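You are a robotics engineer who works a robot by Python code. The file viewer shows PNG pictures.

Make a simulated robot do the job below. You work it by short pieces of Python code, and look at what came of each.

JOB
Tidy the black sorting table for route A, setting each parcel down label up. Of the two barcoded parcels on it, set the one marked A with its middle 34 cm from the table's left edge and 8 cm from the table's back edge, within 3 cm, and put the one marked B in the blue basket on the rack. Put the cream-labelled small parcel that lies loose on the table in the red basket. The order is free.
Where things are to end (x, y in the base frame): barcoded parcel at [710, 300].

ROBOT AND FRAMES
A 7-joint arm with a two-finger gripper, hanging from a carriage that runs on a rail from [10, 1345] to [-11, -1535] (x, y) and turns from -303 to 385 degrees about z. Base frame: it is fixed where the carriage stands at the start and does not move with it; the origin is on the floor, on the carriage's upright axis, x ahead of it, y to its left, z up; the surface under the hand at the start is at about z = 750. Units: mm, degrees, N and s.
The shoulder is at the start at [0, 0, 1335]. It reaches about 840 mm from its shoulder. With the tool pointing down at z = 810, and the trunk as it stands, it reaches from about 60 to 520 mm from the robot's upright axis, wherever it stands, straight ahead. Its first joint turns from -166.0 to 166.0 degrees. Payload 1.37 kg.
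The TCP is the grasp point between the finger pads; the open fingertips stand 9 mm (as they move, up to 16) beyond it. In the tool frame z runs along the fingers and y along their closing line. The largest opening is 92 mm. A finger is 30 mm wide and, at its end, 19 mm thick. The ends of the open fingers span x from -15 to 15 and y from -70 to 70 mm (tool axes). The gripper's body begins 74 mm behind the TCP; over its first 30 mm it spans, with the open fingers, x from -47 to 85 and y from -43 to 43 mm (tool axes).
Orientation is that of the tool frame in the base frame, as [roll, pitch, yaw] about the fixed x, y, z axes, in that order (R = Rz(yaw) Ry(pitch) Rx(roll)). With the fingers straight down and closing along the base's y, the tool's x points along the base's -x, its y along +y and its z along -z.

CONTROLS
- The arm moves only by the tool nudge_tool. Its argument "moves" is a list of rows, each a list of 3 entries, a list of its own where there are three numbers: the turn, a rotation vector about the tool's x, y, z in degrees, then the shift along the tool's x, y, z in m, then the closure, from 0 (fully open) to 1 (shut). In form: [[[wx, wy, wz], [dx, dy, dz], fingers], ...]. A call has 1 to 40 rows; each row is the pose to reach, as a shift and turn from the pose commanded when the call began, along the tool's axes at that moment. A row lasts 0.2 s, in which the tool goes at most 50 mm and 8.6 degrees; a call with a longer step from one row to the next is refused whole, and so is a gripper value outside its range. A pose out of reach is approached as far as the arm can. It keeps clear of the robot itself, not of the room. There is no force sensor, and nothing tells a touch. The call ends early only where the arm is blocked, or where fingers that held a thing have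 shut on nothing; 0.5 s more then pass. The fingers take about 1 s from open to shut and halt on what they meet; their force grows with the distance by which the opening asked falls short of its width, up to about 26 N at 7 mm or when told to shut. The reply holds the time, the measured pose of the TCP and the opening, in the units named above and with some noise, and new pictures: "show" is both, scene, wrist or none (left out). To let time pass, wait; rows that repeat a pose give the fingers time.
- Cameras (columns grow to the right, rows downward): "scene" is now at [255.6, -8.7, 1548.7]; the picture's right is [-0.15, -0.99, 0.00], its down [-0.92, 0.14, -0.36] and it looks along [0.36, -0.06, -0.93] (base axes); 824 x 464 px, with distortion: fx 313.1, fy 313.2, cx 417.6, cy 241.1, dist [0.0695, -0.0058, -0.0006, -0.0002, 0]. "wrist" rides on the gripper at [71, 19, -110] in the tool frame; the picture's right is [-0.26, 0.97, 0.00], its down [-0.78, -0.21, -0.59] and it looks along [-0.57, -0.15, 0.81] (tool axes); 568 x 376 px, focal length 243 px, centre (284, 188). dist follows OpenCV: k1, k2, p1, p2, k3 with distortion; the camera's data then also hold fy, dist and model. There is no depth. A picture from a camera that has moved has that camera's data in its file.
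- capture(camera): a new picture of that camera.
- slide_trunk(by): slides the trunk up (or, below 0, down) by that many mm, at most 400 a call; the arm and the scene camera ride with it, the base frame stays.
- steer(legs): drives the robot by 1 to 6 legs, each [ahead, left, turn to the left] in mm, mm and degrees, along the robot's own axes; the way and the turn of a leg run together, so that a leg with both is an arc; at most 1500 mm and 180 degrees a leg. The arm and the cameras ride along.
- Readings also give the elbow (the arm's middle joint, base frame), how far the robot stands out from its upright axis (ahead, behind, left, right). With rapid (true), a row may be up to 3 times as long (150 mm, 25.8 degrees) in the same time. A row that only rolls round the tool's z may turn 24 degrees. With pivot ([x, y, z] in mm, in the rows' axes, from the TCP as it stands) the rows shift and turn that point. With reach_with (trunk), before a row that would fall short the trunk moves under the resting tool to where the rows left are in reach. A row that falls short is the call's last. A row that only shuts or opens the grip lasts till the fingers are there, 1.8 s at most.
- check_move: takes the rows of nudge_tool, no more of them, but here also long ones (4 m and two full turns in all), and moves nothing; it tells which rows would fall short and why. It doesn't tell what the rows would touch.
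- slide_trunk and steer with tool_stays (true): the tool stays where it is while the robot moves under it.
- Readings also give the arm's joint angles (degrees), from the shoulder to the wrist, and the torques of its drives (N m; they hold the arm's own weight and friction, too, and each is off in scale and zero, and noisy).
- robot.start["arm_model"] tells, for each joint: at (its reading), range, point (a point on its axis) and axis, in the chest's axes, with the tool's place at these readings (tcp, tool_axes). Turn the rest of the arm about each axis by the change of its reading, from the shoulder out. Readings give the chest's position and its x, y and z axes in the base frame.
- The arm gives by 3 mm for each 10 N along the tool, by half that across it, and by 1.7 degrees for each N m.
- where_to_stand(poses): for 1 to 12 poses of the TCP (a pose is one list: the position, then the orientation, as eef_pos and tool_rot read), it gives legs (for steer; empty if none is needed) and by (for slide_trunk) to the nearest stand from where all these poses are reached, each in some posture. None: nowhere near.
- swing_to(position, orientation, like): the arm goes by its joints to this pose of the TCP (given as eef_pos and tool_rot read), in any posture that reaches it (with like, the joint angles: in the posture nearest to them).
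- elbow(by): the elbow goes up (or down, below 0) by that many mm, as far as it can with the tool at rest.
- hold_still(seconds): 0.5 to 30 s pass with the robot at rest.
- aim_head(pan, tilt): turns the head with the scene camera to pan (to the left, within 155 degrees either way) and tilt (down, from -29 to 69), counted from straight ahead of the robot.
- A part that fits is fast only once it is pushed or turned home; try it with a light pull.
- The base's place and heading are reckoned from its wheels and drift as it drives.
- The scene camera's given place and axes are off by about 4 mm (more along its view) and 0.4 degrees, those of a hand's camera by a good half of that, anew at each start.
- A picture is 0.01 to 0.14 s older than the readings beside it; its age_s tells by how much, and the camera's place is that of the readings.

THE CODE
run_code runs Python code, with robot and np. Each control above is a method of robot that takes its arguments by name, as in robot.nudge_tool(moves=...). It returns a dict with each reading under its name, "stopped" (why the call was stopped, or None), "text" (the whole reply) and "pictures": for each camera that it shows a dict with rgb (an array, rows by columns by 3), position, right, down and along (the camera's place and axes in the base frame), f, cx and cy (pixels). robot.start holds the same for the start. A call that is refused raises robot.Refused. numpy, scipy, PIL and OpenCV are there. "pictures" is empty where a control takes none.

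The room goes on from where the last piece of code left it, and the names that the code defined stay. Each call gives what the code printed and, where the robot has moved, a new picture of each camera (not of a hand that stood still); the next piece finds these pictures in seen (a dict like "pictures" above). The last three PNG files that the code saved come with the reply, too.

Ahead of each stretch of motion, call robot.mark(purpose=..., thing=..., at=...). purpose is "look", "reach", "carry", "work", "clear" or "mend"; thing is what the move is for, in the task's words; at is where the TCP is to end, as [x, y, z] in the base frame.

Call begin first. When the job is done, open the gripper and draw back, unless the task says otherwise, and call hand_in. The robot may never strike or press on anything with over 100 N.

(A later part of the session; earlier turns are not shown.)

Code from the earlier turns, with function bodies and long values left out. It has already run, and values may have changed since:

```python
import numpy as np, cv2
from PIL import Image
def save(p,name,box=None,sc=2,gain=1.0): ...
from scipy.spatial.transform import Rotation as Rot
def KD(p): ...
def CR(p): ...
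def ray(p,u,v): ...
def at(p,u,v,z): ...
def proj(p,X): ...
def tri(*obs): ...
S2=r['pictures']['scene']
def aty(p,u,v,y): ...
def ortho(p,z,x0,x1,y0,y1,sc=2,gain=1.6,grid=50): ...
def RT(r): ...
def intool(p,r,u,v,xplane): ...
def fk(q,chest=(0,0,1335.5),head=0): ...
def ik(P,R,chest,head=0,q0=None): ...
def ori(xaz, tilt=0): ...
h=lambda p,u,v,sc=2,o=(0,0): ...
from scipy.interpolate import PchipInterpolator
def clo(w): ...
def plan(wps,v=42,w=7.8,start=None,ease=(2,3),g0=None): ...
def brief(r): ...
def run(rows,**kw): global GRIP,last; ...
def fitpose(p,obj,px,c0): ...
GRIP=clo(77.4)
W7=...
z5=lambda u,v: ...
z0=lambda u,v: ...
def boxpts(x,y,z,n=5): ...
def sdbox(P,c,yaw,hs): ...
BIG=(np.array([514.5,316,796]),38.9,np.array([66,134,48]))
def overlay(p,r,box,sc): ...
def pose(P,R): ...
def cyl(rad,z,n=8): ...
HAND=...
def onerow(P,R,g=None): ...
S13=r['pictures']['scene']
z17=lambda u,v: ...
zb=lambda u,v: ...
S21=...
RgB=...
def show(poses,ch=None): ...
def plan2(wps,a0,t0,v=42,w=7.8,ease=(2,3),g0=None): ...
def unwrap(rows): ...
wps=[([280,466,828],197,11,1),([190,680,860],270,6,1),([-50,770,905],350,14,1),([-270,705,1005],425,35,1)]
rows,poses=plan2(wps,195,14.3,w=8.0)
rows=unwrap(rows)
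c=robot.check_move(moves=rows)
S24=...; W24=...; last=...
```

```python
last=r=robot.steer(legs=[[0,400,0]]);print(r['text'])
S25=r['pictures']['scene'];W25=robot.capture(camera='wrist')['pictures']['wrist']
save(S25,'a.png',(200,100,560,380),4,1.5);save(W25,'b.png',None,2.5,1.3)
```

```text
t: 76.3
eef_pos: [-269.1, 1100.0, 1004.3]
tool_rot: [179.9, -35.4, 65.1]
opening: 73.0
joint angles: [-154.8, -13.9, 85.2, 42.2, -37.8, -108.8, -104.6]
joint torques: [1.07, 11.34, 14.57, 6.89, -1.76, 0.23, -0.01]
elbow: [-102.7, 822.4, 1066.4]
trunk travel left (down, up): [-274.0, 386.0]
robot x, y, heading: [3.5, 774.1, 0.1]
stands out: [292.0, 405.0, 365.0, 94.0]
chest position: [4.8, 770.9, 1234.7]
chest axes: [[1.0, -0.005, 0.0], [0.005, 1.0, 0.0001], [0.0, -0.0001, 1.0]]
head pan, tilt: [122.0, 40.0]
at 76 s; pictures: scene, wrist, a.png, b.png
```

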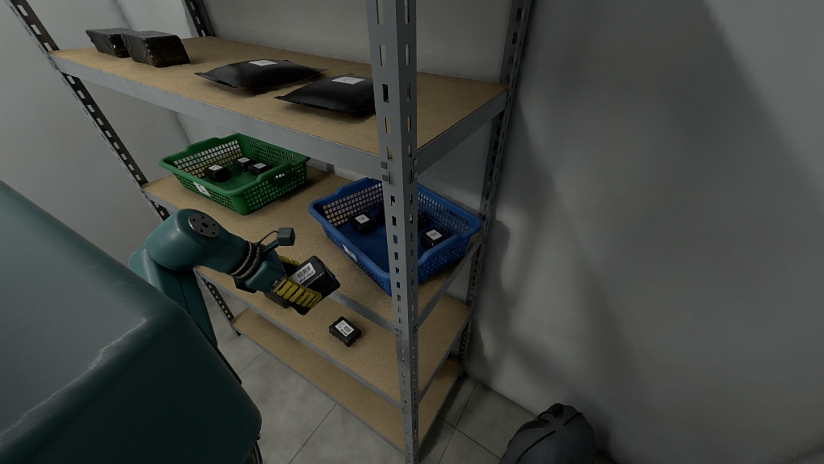

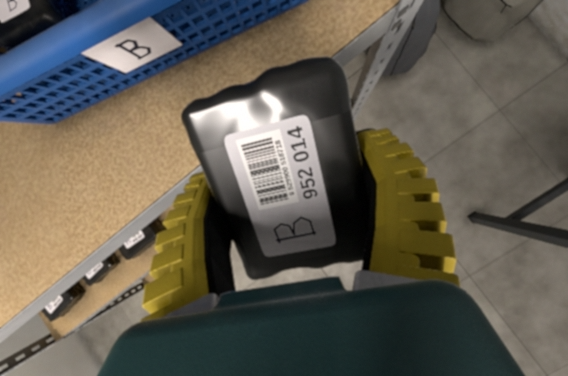

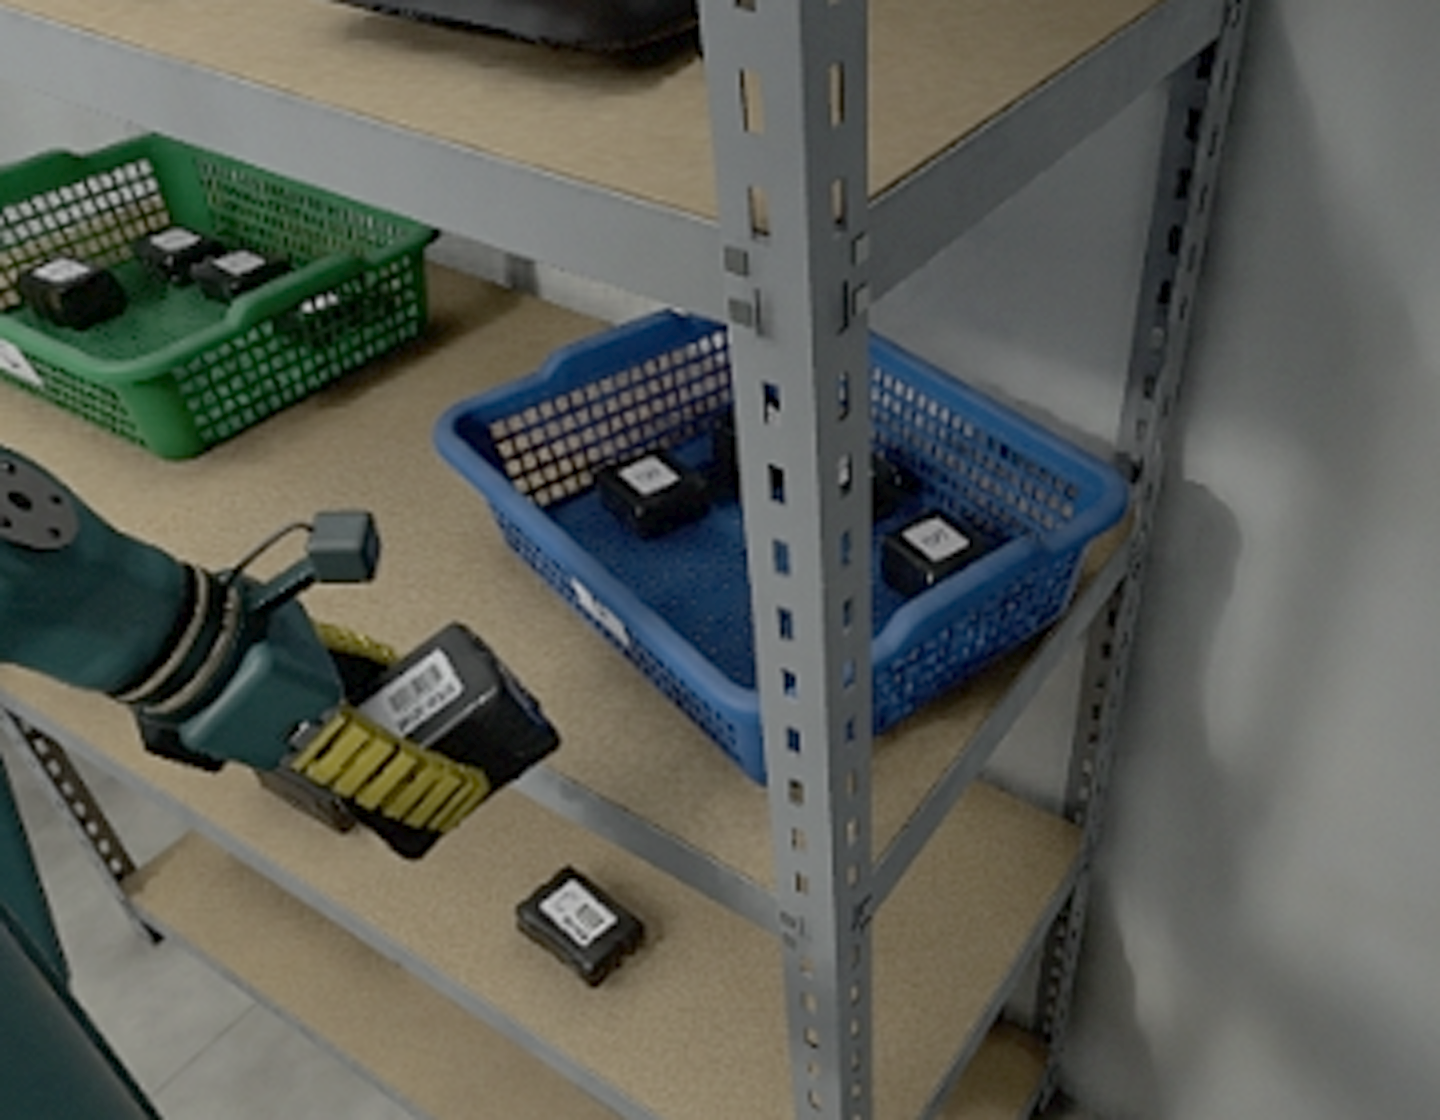

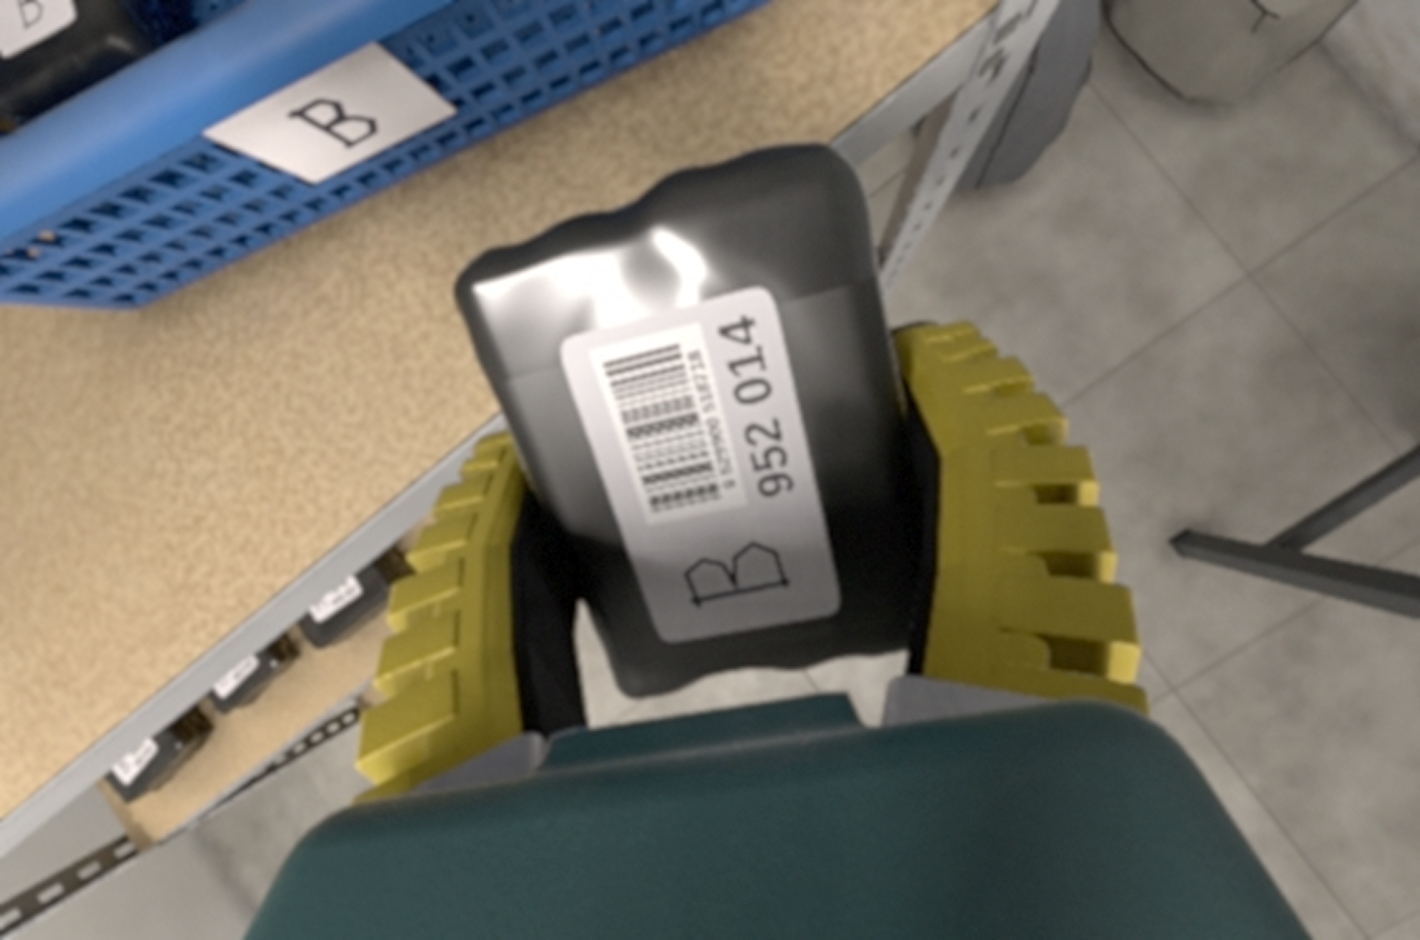

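```python
z25=lambda u,v:h(S25,u,v,4,(200,100));z24=lambda u,v:h(S24,u,v,8,(380,115));w25=lambda u,v:h(W25,u,v,2.5)
print('label',[tri(z24(*a),w25(*b)) for a,b in (((331,486),(203,132)),((436,532),(374,42)),((436,627),(458,112)),((340,570),(314,184)))])
print('left parcel',tri(z25(647,476),z24(393,416)),tri(z25(647,476),z24(393,416),w25(30,8)))
print('rimFL',tri(z25(437,435),z24(97,322)),'rimBR',tri(z25(1130,497),z24(1193,400)))
print('right parcel',at(*z25(936,540),940))
print('bottom FL',tri(z24(178,522),w25(140,308)))
# front plane, shelf height
print('shelf edge',[aty(*z25(u,v),1178) for u,v in ((770,905),(560,772))],[aty(*w25(u,v),1178) for u,v in ((0,818),(498,415),(990,10))])
print('beam',[aty(*z25(u,v),1178) for u,v in ((725,318),(300,195),(715,218))],'post',[aty(*z25(u,v),1175) for u,v in ((735,450),(818,450))],aty(*w25(975,60),1175))
Image.fromarray(np.hstack([np.rot90(ortho(p,995,-520,-20,1130,1600,1.1,grid=50),-1) for p in (S24,S25,W25)])).save('a.png')
Image.fromarray(np.hstack([np.rot90(ortho(p,897,-520,-20,1130,1600,1.1,grid=50,gain=1.9),-1) for p in (S24,S25,W25)])).save('b.png')
Image.fromarray(np.hstack([np.rot90(ortho(p,940,-520,-20,1130,1600,1.6,grid=50,gain=1.9),-1) for p in (S24,S25)])).save('c.png')
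```

```text
label [(array([-340.6, 1279.1,  967.2]), [0.0, 0.0]), (array([-278.6, 1257.1,  972.4]), [1.8, 1.8]), (array([-276.9, 1259.2,  928. ]), [0.4, 0.4]), (array([-336.4, 1278.2,  927.8]), [1.0, 1.0])]
left parcel (array([-381.3, 1403.4,  935.9]), [0.2, 0.2]) (array([-385.1, 1407.7,  933.1]), [0.8, 1.4, 1.5])
rimFL (array([-478.4, 1305.6,  995.6]), [1.8, 1.8]) rimBR (array([ -42.5, 1496.8,  990.1]), [0.4, 0.4])
right parcel [-158.5 1446.1  940. ]
bottom FL (array([-447.3, 1316.4,  901.7]), [0.3, 0.3])
shelf edge [array([-114. , 1178. ,  873.8]), array([-269.6, 1178. ,  894.3])] [array([-661.2, 1178. ,  902.3]), array([-346.9, 1178. ,  889. ]), array([ -95. , 1178. ,  883.9])]
beam [array([-111. , 1178. , 1251.3]), array([-350.3, 1178. , 1242.6]), array([-111.6, 1178. , 1291. ])] post [array([-109.3, 1175. , 1193.2]), array([ -68.2, 1175. , 1208.2])] [ -95.5 1175.   858.1]
at 76 s; pictures: a.png, b.png, c.png
```

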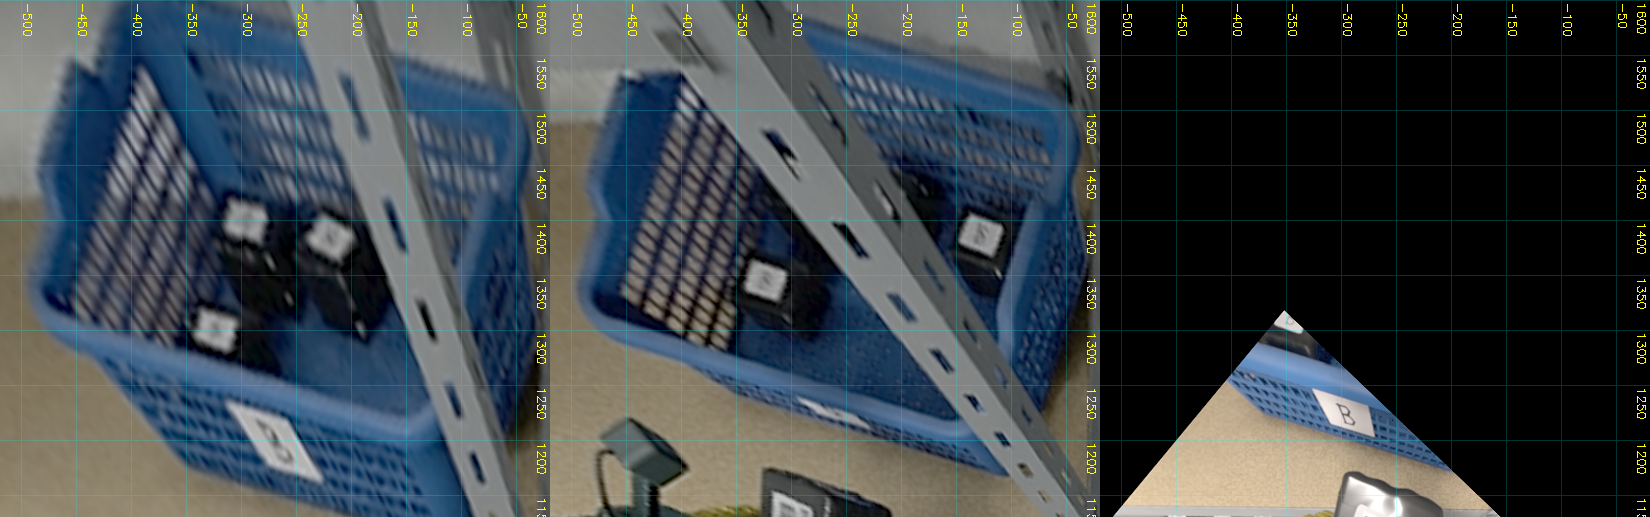

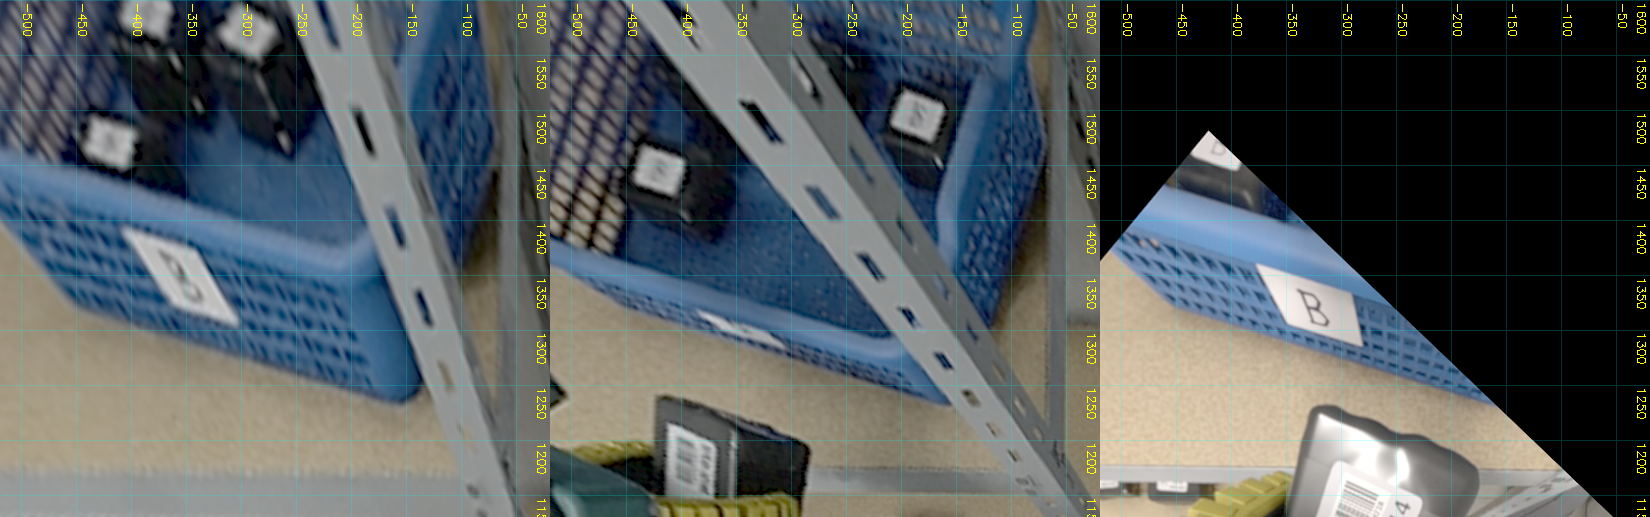

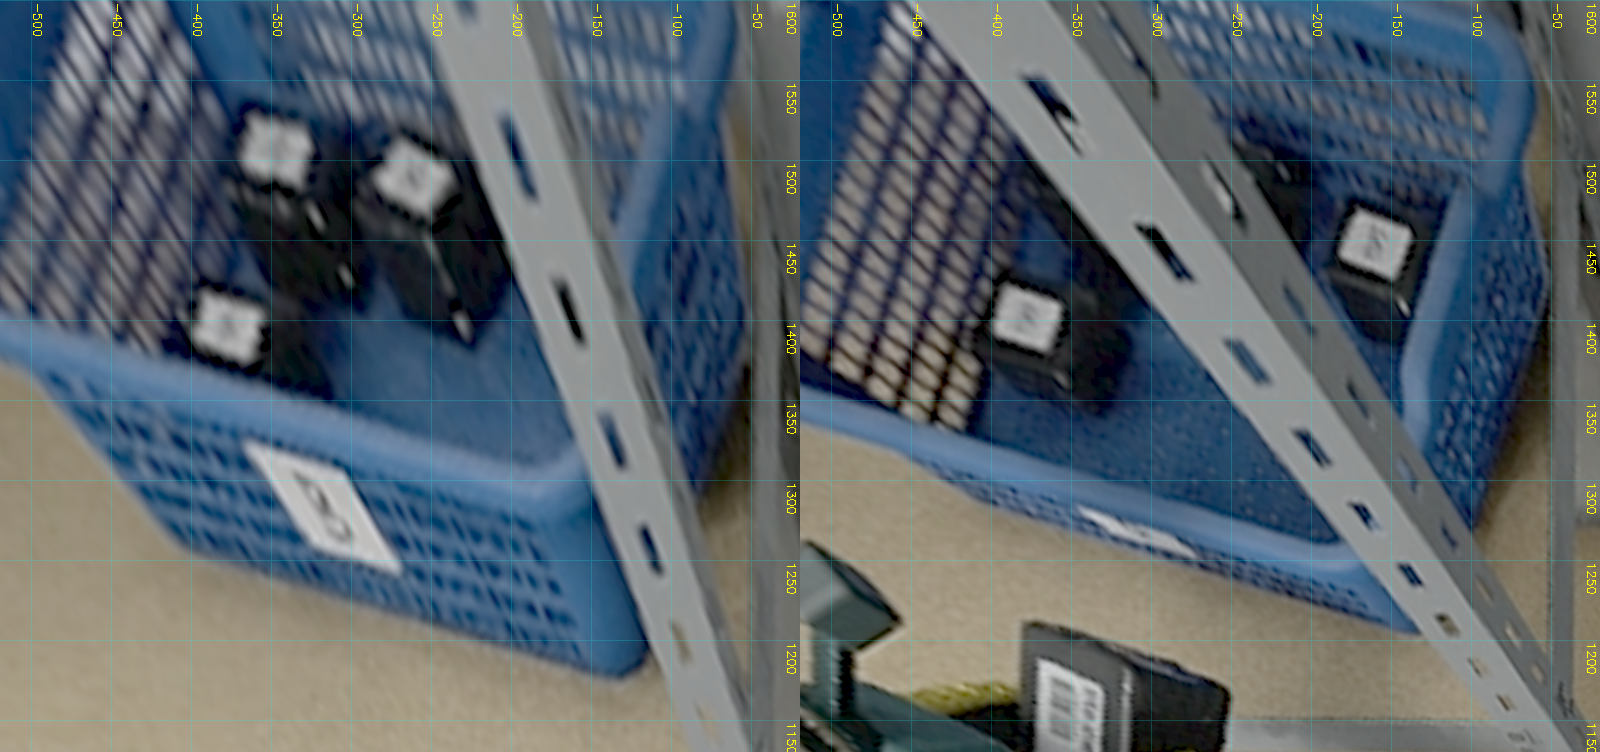

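```python
Rb=RT(RgB);PB=(Rot.from_euler('z',15,degrees=True).apply(boxpts((-49,49),(-37,37),(749,806),6))+[283,450,0]-RgB['eef_pos'])@Rb
OBS=dict(beam=(np.array([-620,1380,1272]),0,np.array([560,212,22])),post=(np.array([-88,1192,1000]),0,np.array([23,23,1000])),
 rim=(np.array([-300,1257,945]),72.5,np.array([12,185,51])))
def armpts(q,ch):
    P,R,pts=fk(q,ch);f=pts[5]-pts[4];a=np.cross(R[:,2],fk(q+np.array([0,0,0,0,0,20,0]),ch)[1][:,2]);a/=np.linalg.norm(a)
    e=pts[5]-60.3*a;fd=e-pts[4];Lf=np.linalg.norm(fd);fd/=Lf;n=np.cross(a,fd)
    hs=cyl(42,(-95,38),8)@np.array([fd,n,a])+pts[5]
    fa=cyl(48,(-60,Lf),14)@np.array([a,n,fd])+pts[4]
    el=cyl(60,(-60,75),5)@np.array([[0,0,1],np.cross([0,0,1],ax:=np.array([-np.sin(np.radians(q[0])),-np.cos(np.radians(q[0])),0])),ax])+pts[3]
    return np.vstack([hs,fa,el]),P,R
def clear(poses,parcel=True):
    q=np.array(last['joint angles']);ch=last['chest position']
    for p,R in poses:
        q,e=ik(p,R,ch,q0=q);A,_,_=armpts(q,ch);X=np.vstack([A,HAND@R.T+p]+([PB@R.T+p] if parcel else []))
        print(p,round(np.degrees(np.arccos(-R[2,2]))),{k:round(sdbox(X,*o).min()) for k,o in OBS.items()},q,round(e,1))
wps=[([-280,1175,1052],68,50,1),([-275,1265,1068],70,58,1),([-260,1345,1030],71,56,1),([-256,1364,985],72,35,1),([-257,1360,955],72.5,19,1),([-258,1358,935],72.5,14.3,1)]
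rows,poses=plan2(wps,65.1,35.4,v=30,w=6)
print(len(rows),robot.check_move(moves=rows)['text']);clear(poses)
```

```text
19 every row is in reach
[-271.  1107.1 1010.7] 37 {'beam': 105, 'post': 103, 'rim': 58} [-154.   -12.3   84.8   41.   -39.4 -107.7 -105.8] 0.0
[-274.4 1122.  1023.1] 41 {'beam': 93, 'post': 104, 'rim': 47} [-153.5   -9.4   83.6   38.8  -42.6 -105.7 -107.4] 0.0
[-278.3 1146.  1039.4] 46 {'beam': 74, 'post': 104, 'rim': 45} [-152.2   -5.2   81.6   35.8  -46.7 -102.1 -109.4] 0.0
[-280.  1172.7 1051.3] 50 {'beam': 57, 'post': 99, 'rim': 44} [-150.3   -1.4   79.3   33.1  -49.7  -97.9 -111. ] 0.0
[-279.4 1201.1 1059. ] 53 {'beam': 43, 'post': 98, 'rim': 34} [-147.8    2.2   76.7   30.7  -52.   -93.3 -112. ] 0.0
[-277.8 1229.8 1064.8] 56 {'beam': 38, 'post': 96, 'rim': 19} [-145.2    5.9   73.8   28.2  -53.8  -88.7 -112.6] 0.0
[-275.5 1258.9 1067.9] 58 {'beam': 37, 'post': 99, 'rim': 13} [-142.4   10.3   70.5   25.5  -54.3  -84.5 -113.2] 0.0
[-271.9 1287.6 1064. ] 58 {'beam': 34, 'post': 106, 'rim': 17} [-139.4   15.2   66.7   22.5  -53.3  -80.8 -113.5] 0.0
[-266.8 1314.2 1052.7] 57 {'beam': 29, 'post': 116, 'rim': 29} [-136.7   19.7   62.4   19.6  -52.2  -77.  -113.3] 0.0
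[-261.5 1338.3 1036.9] 57 {'beam': 35, 'post': 128, 'rim': 36} [-134.1   24.    57.7   16.8  -51.1  -73.2 -112.7] 0.0
[-258.2 1353.5 1017. ] 52 {'beam': 41, 'post': 133, 'rim': 29} [-132.1   28.6   53.8   13.8  -46.9  -71.5 -113.8] 0.0
[-257.  1359.3 1005.3] 47 {'beam': 35, 'post': 121, 'rim': 29} [-130.6   33.4   51.3   11.   -40.8  -72.3 -116.4] 0.0
[-256.3 1362.7  995.3] 41 {'beam': 30, 'post': 110, 'rim': 30} [-129.2   38.7   48.1    8.2  -35.   -73.5 -118.9] 0.0
[-256.  1364.   984.7] 35 {'beam': 27, 'post': 98, 'rim': 32} [-127.9   44.3   43.8    5.7  -29.4  -74.7 -121.1] 0.0
[-256.2 1363.2  974.7] 29 {'beam': 27, 'post': 87, 'rim': 33} [-126.5   50.5   38.4    3.6  -23.9  -75.9 -123.2] 0.0
[-256.6 1361.4  964.7] 23 {'beam': 28, 'post': 74, 'rim': 34} [-125.2   57.8   30.4    2.4  -18.7  -76.9 -125.2] 0.0
[-257.  1359.9  954.1] 19 {'beam': 34, 'post': 64, 'rim': 33} [-124.2   64.9   20.7    3.1  -14.9  -77.3 -126.5] 0.0
[-257.6 1358.7  942.1] 16 {'beam': 44, 'post': 56, 'rim': 33} [-123.5   71.3    9.4    6.1  -12.5  -77.1 -127.2] 0.0
[-258. 1358.  935.] 14 {'beam': 50, 'post': 53, 'rim': 32} [-123.2   76.3   -0.5   10.4  -11.3  -77.3 -127.7] 0.0
at 76 s; pictures: scene, wrist
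```

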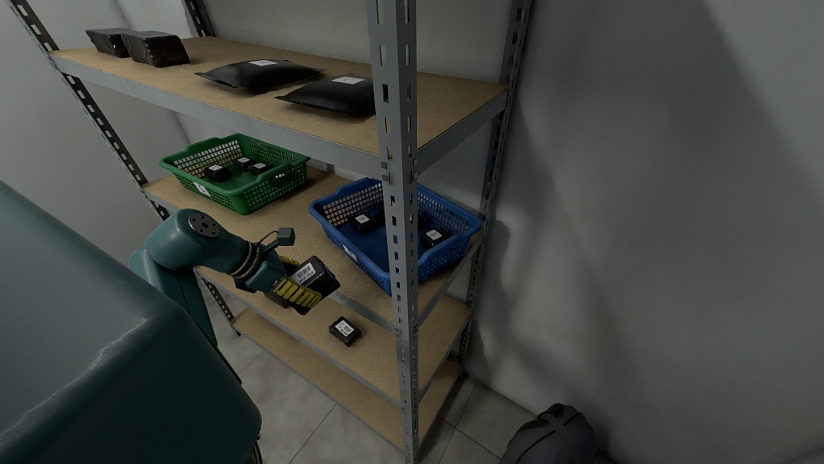

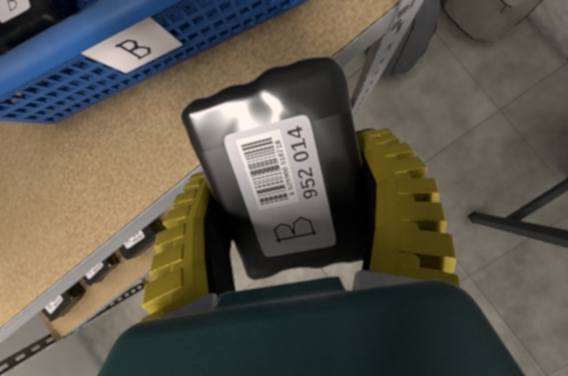

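```python
wps=[([-280,1170,1060],68,50,1),([-276,1255,1080],70,59,1),([-261,1341,1032],71,57,1),([-258,1359,985],72,36,1),([-259,1356,955],72.5,19,1)]
rows,poses=plan2(wps,65.1,35.4,v=26,w=5)
c=robot.check_move(moves=rows);print(len(rows),c['text']);clear(poses)
mins=[]
q=np.array(last['joint angles'])
for p,R in poses:
    q,e=ik(p,R,last['chest position'],q0=q);X=np.vstack([armpts(q,last['chest position'])[0],HAND@R.T+p,PB@R.T+p]);mins.append(min(sdbox(X,*o).min() for o in OBS.values()))
if 'every row' in c['text'] and min(mins)>20:
    robot.mark(purpose="carry",thing="barcoded parcel marked B",at=[-260,1354,934])
    r=run(rows,show='both');S26=r['pictures']['scene'];W26=r['pictures']['wrist']
    save(S26,'a.png',(200,100,560,380),4,1.5);save(W26,'b.png',None,2.5,1.3)
```

```text
22 every row is in reach
[-270.6 1105.2 1010.4] 37 {'beam': 106, 'post': 103, 'rim': 59} [-154.1  -12.5   85.    41.3  -39.1 -108.  -105.7] 0.0
[-273.5 1116.3 1022.3] 40 {'beam': 95, 'post': 104, 'rim': 52} [-153.8  -10.1   84.3   39.5  -41.8 -106.7 -107.1] 0.0
[-277.1 1134.3 1038.7] 44 {'beam': 79, 'post': 107, 'rim': 49} [-153.1   -6.6   83.    37.   -45.4 -104.2 -109.1] 0.0
[-279.4 1154.5 1052.6] 48 {'beam': 63, 'post': 102, 'rim': 53} [-151.8   -3.3   81.4   34.7  -48.4 -101.2 -110.7] 0.0
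[-280.  1177.  1062.6] 51 {'beam': 48, 'post': 99, 'rim': 51} [-150.    -0.4   79.5   32.6  -50.9  -97.5 -112. ] 0.0
[-279.3 1200.4 1070.4] 54 {'beam': 35, 'post': 98, 'rim': 43} [-148.1    2.4   77.4   30.7  -53.1  -93.5 -112.8] 0.0
[-278.1 1224.3 1076.5] 57 {'beam': 27, 'post': 97, 'rim': 30} [-145.9    5.4   75.1   28.7  -54.9  -89.5 -113.3] 0.0
[-276.5 1248.6 1079.8] 59 {'beam': 26, 'post': 97, 'rim': 25} [-143.6    8.9   72.4   26.5  -55.5  -85.9 -113.7] 0.0
[-274.  1272.9 1077. ] 59 {'beam': 29, 'post': 102, 'rim': 22} [-141.1   12.9   69.4   24.   -54.6  -82.8 -114. ] 0.0
[-270.2 1295.3 1067.7] 59 {'beam': 30, 'post': 108, 'rim': 26} [-138.7   16.4   66.1   21.7  -53.7  -79.6 -113.7] 0.0
[-266.2 1316.1 1055. ] 58 {'beam': 29, 'post': 116, 'rim': 32} [-136.5   19.6   62.5   19.4  -52.9  -76.4 -113.1] 0.0
[-262.2 1334.8 1039.5] 57 {'beam': 36, 'post': 126, 'rim': 35} [-134.6   22.8   58.7   17.2  -52.1  -73.3 -112.3] 0.0
[-259.9 1347.5 1020.8] 55 {'beam': 44, 'post': 133, 'rim': 29} [-133.    26.2   55.4   14.9  -49.2  -71.5 -112.6] 0.0
[-259.  1352.9 1009.7] 50 {'beam': 40, 'post': 130, 'rim': 26} [-131.8   29.8   53.6   12.6  -44.3  -72.  -114.7] 0.0
[-258.5 1356.2 1001. ] 45 {'beam': 35, 'post': 121, 'rim': 26} [-130.7   33.6   51.6   10.4  -39.4  -72.9 -116.8] 0.0
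[-258.1 1358.2  992.9] 40 {'beam': 31, 'post': 112, 'rim': 26} [-129.6   37.7   49.1    8.2  -34.7  -73.9 -118.8] 0.0
[-258.  1359.   984.2] 36 {'beam': 29, 'post': 103, 'rim': 27} [-128.5   42.1   46.     6.2  -30.2  -74.9 -120.6] 0.0
[-258.1 1358.9  975.2] 31 {'beam': 29, 'post': 94, 'rim': 27} [-127.4   46.8   42.     4.3  -25.8  -75.8 -122.2] 0.0
[-258.3 1358.4  966.7] 26 {'beam': 30, 'post': 84, 'rim': 28} [-126.3   52.4   36.5    2.8  -21.5  -76.5 -123.8] 0.0
[-258.6 1357.5  960.7] 23 {'beam': 32, 'post': 76, 'rim': 29} [-125.4   57.2   31.1    2.1  -18.3  -77.1 -125. ] 0.0
[-258.8 1356.6  956.9] 20 {'beam': 33, 'post': 70, 'rim': 29} [-124.9   60.7   26.8    2.   -16.3  -77.4 -125.7] 0.0
[-259. 1356.  955.] 19 {'beam': 34, 'post': 68, 'rim': 30} [-124.6   62.6   24.4    2.2  -15.3  -77.6 -126.1] 0.0
{'stopped': None, 't': 81.1, 'eef_pos': [-258.5, 1356.8, 955.3], 'tool_rot': [179.8, -18.9, 72.5], 'opening': 73.0, 'joint angles': [-125.1, 61.6, 26.2, 1.2, -15.4, -77.6, -125.8], 'joint torques': [0.42, 20.92, 15.45, 7.59, -1.65, 0.3, -0.03], 'elbow': [-162.6, 1012.9, 1190.6], 'chest position': [4.8, 771.2, 1234.7]}
at 81 s; pictures: scene, wrist, a.png, b.png
```

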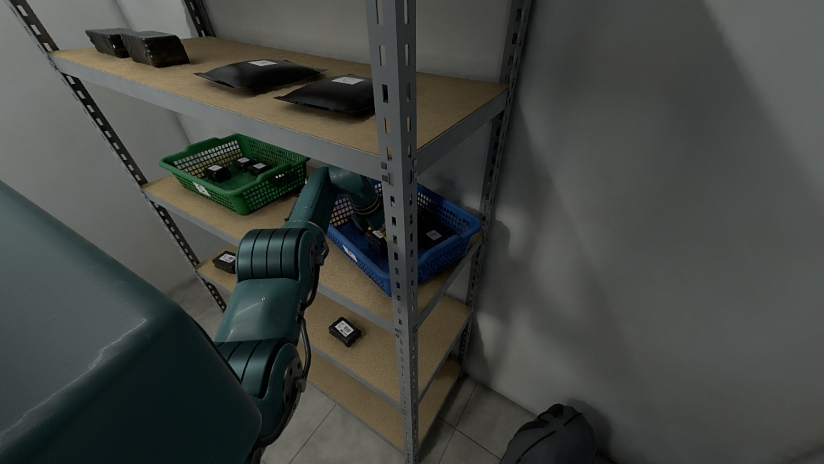

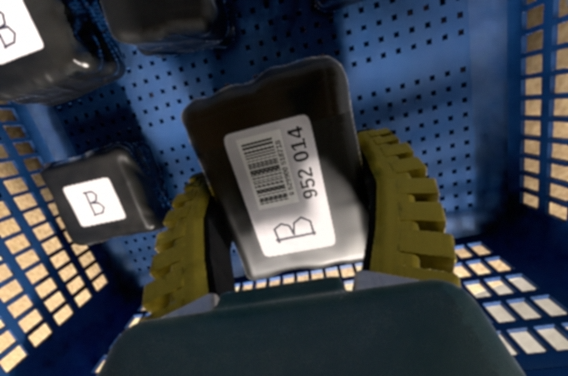

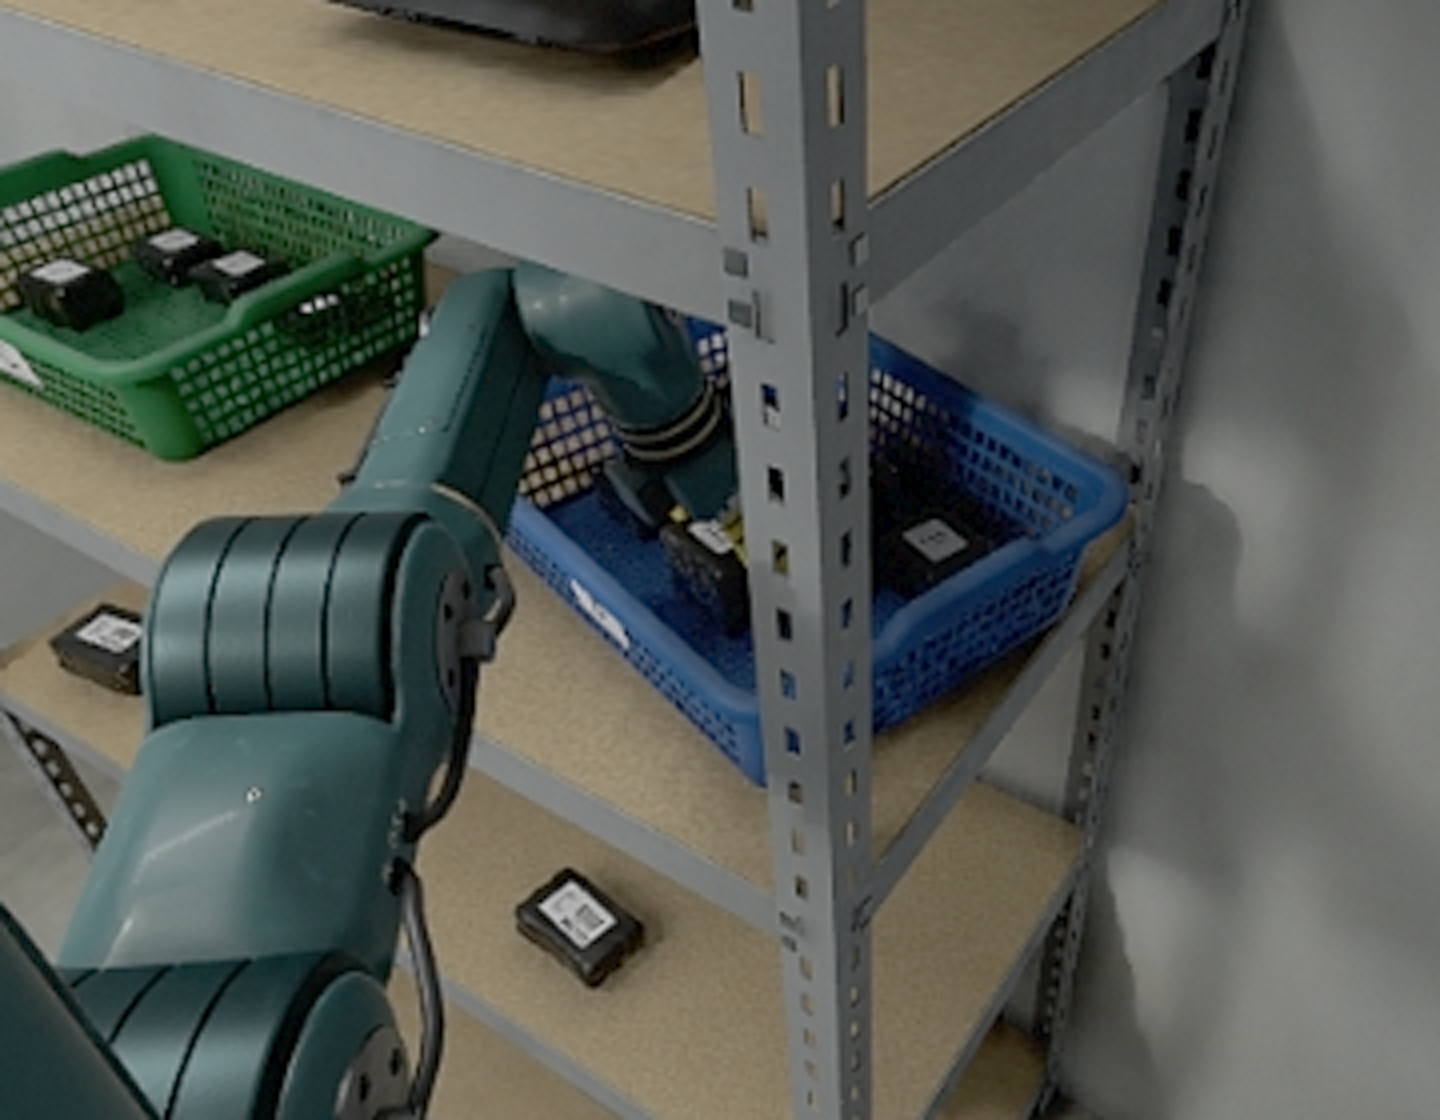

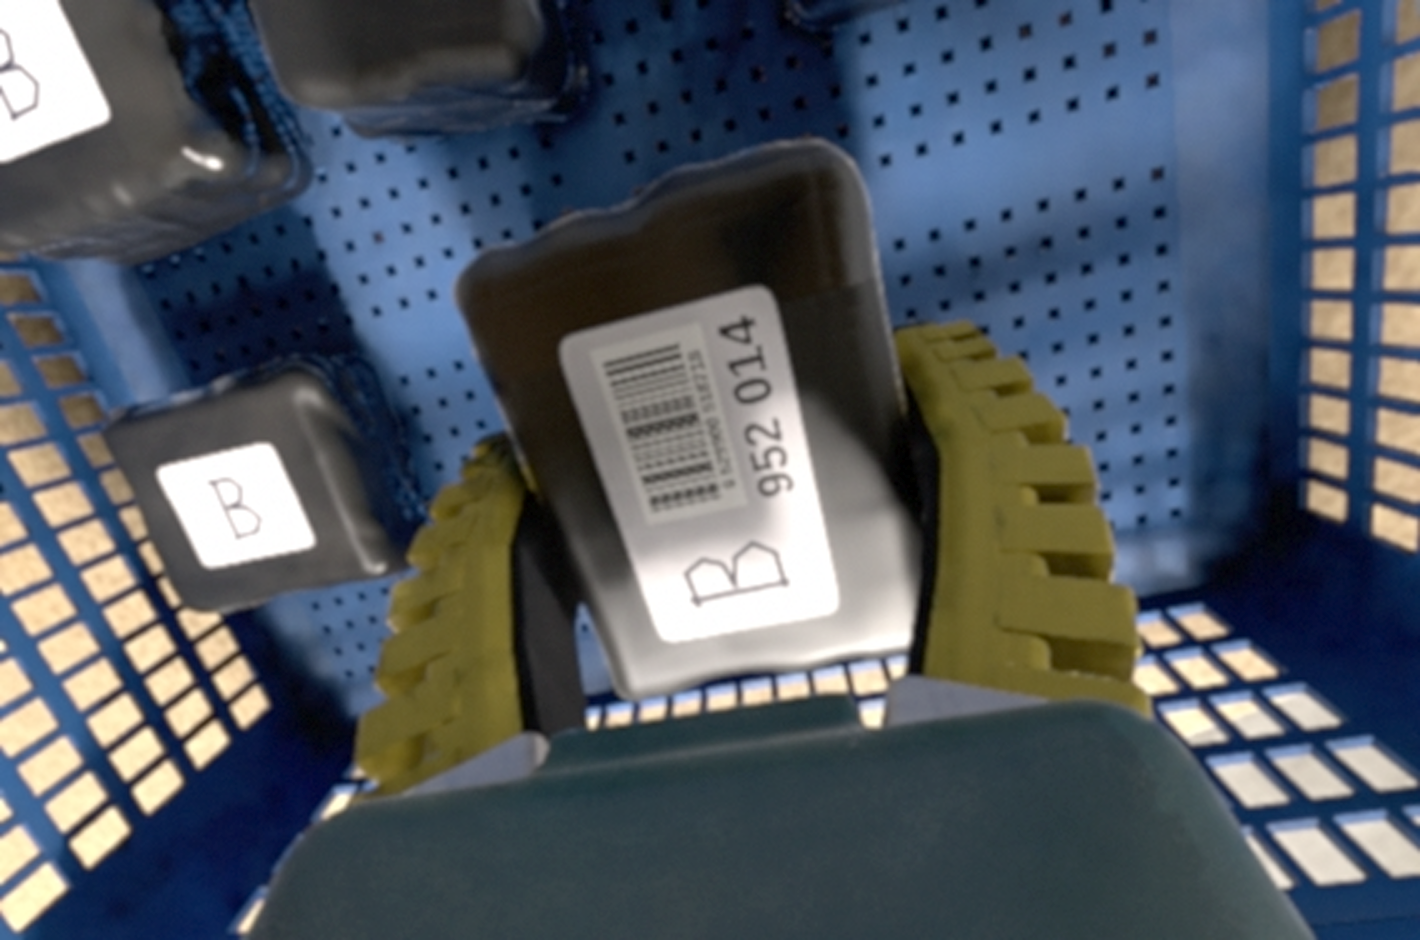

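```python
w26=lambda u,v:h(W26,u,v,2.5)
print(tri(z25(647,476),w26(237,506)))
rows,poses=plan2([([-258,1355,936],72.5,14.3,1)],72.5,18.9,v=7,w=2,ease=(0,1))
c=robot.check_move(moves=rows);print(len(rows),c['text'])
if 'every row' in c['text']:
    r=run(rows,show='both');W27=r['pictures']['wrist']
    save(W27,'b.png',None,2.5,1.3)
    for z in range(880,916,3):
        a,b=[cv2.cvtColor(ortho(p,z,-200,-160,1350,1400,3,grid=5000),cv2.COLOR_RGB2GRAY).astype('f4') for p in (W26,W27)]
        a-=cv2.GaussianBlur(a,(0,0),8);b-=cv2.GaussianBlur(b,(0,0),8)
        a2,b2=[cv2.cvtColor(ortho(p,z,-330,-290,1430,1460,3,grid=5000),cv2.COLOR_RGB2GRAY).astype('f4') for p in (W26,W27)]
        a2-=cv2.GaussianBlur(a2,(0,0),8);b2-=cv2.GaussianBlur(b2,(0,0),8)
        print(z,np.array(cv2.phaseCorrelate(a,b)[0])/3,np.array(cv2.phaseCorrelate(a2,b2)[0])/3)
```

```text
(array([-382.7, 1404. ,  936.3]), [1.0, 1.0])
4 every row is in reach
{'stopped': None, 't': 82.2, 'eef_pos': [-259.3, 1354.4, 936.3], 'tool_rot': [-179.9, -14.4, 72.2], 'opening': 73.0, 'joint angles': [-123.9, 70.8, 10.5, 4.7, -11.4, -77.1, -127.1], 'joint torques': [-0.1, 19.93, 14.33, 6.88, -1.17, 0.3, 0.07], 'elbow': [-163.2, 1028.9, 1195.5], 'chest position': [5.3, 772.9, 1236.2]}
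880 [0.8 0.2] [0.1 1.6]
883 [0.4 0.7] [-0.   1.3]
886 [0.5 0.1] [-0.   0.5]
889 [0.3 0.2] [0.  0.4]
892 [0.2 0.5] [0.1 0.3]
895 [-0.   0.3] [0.  0.2]
898 [-0.   0.3] [0. 0.]
901 [-0.   0.4] [-0.  -0.1]
904 [-0.1  1. ] [-0.  -0.2]
907 [-0.5  1. ] [ 0.1 -0.4]
910 [-0.7  1.3] [ 0.  -1.1]
913 [-0.9  0.5] [ 0.1 -1.3]
at 82 s; pictures: scene, wrist, b.png
```

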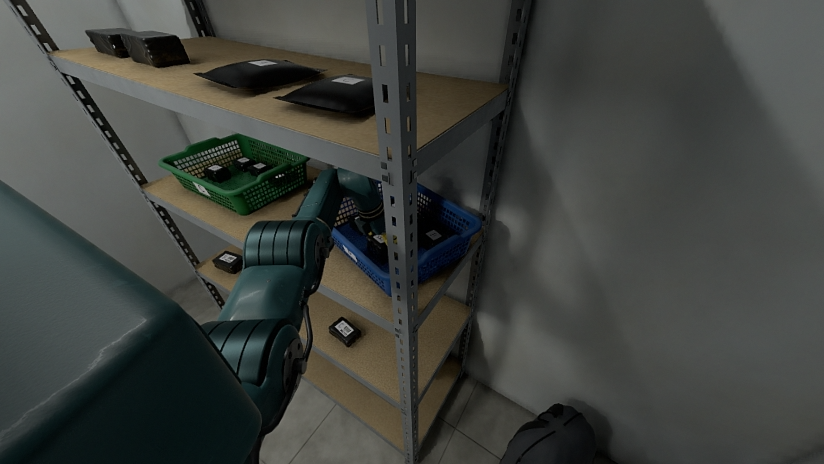

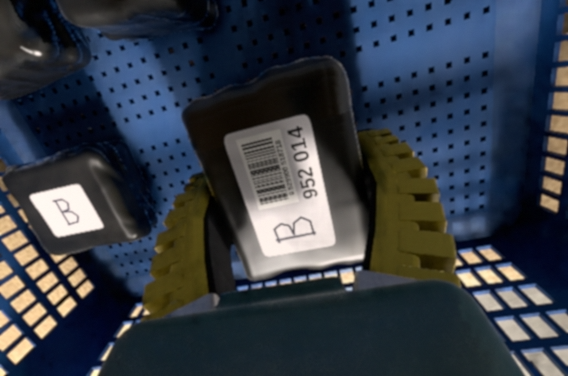

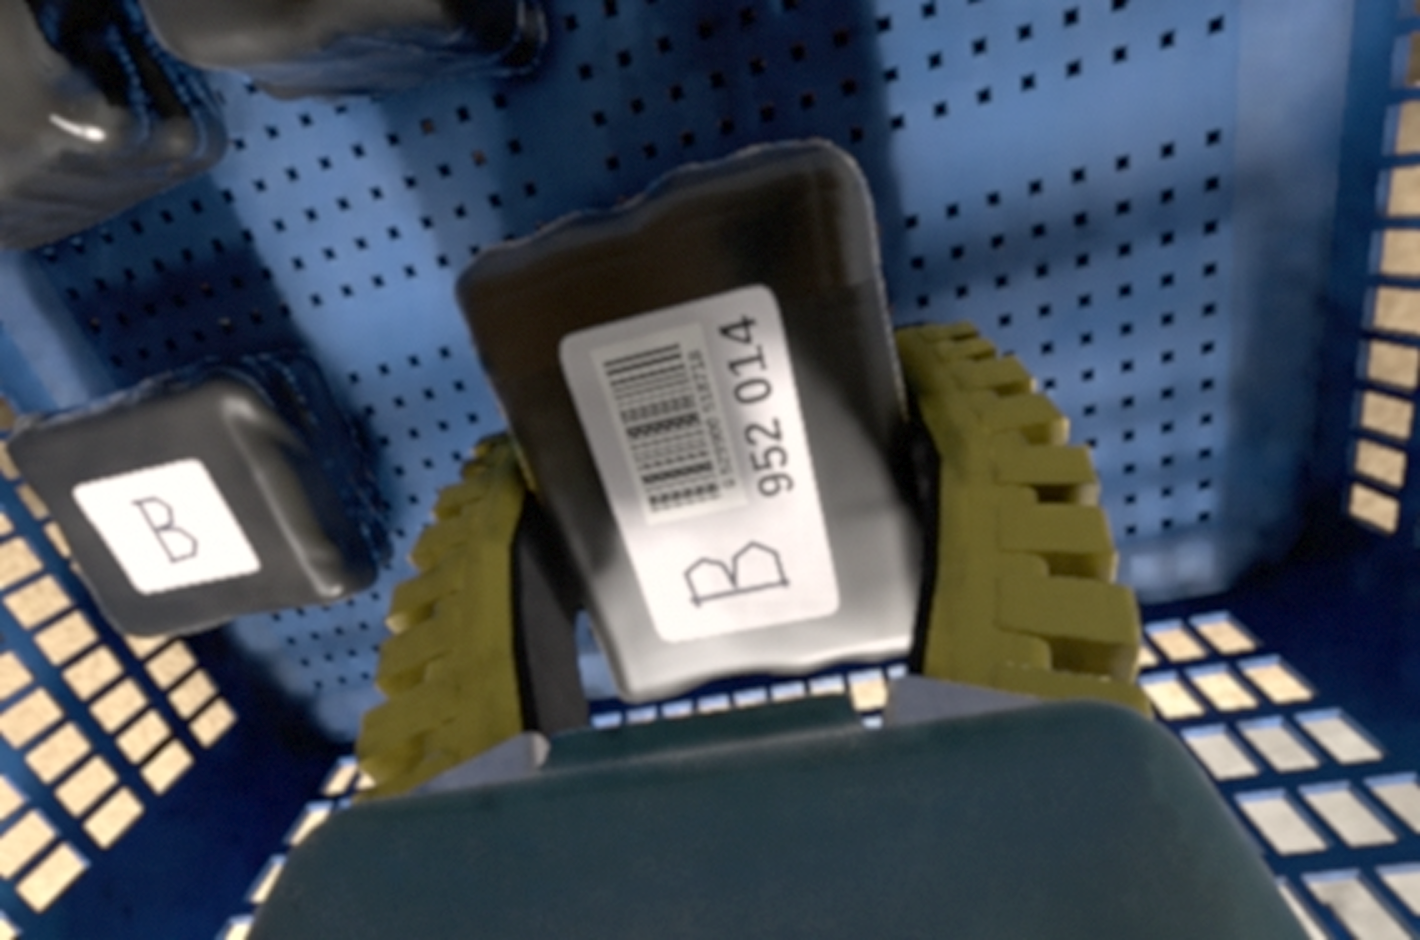

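```python
wps=[([-261,1349,962],72.5,21,0),([-263,1343,998],72,39,0),([-268,1310,1040],71,55,0),([-276,1240,1055],70,54,0),([-280,1100,1045],68,44,0)]
rows,poses=plan2(wps,72.2,14.4,v=32,w=6,g0=0)
rows=[[[0,0,0],[0,0,0],0.0]]+rows
c=robot.check_move(moves=rows);print(len(rows),c['text'])
mins=[];q=np.array(last['joint angles'])
for p,R in poses:
    q,e=ik(p,R,last['chest position'],q0=q);X=np.vstack([armpts(q,last['chest position'])[0],HAND@R.T+p]);mins.append(round(min(sdbox(X,*o).min() for o in OBS.values())))
print(mins)
if 'every row' in c['text'] and min(mins)>20:
    robot.mark(purpose="clear",thing="barcoded parcel marked B",at=[-280,1100,1045])
    r=run(rows,show='both');S28=r['pictures']['scene']
    save(S28,'a.png',(290,150,500,310),6,1.6)
    Image.fromarray(np.vstack([ortho(p,790,100,820,-700,660,1,grid=100,gain=1.8) for p in (S13,S21)])).save('b.png')
```

```text
18 every row is in reach
[26, 25, 23, 22, 23, 24, 26, 31, 33, 42, 44, 46, 56, 73, 86, 96, 101]
{'stopped': None, 't': 86.6, 'eef_pos': [-277.4, 1098.3, 1043.0], 'tool_rot': [-179.9, -44.1, 68.2], 'opening': 92.0, 'joint angles': [-158.3, -14.3, 89.3, 39.0, -46.6, -106.7, -107.3], 'joint torques': [1.14, 10.55, 13.71, 6.3, -1.52, 0.24, 0.03], 'elbow': [-105.2, 817.4, 1077.7], 'chest position': [5.5, 772.5, 1236.1]}
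at 87 s; pictures: scene, wrist, a.png, b.png
```

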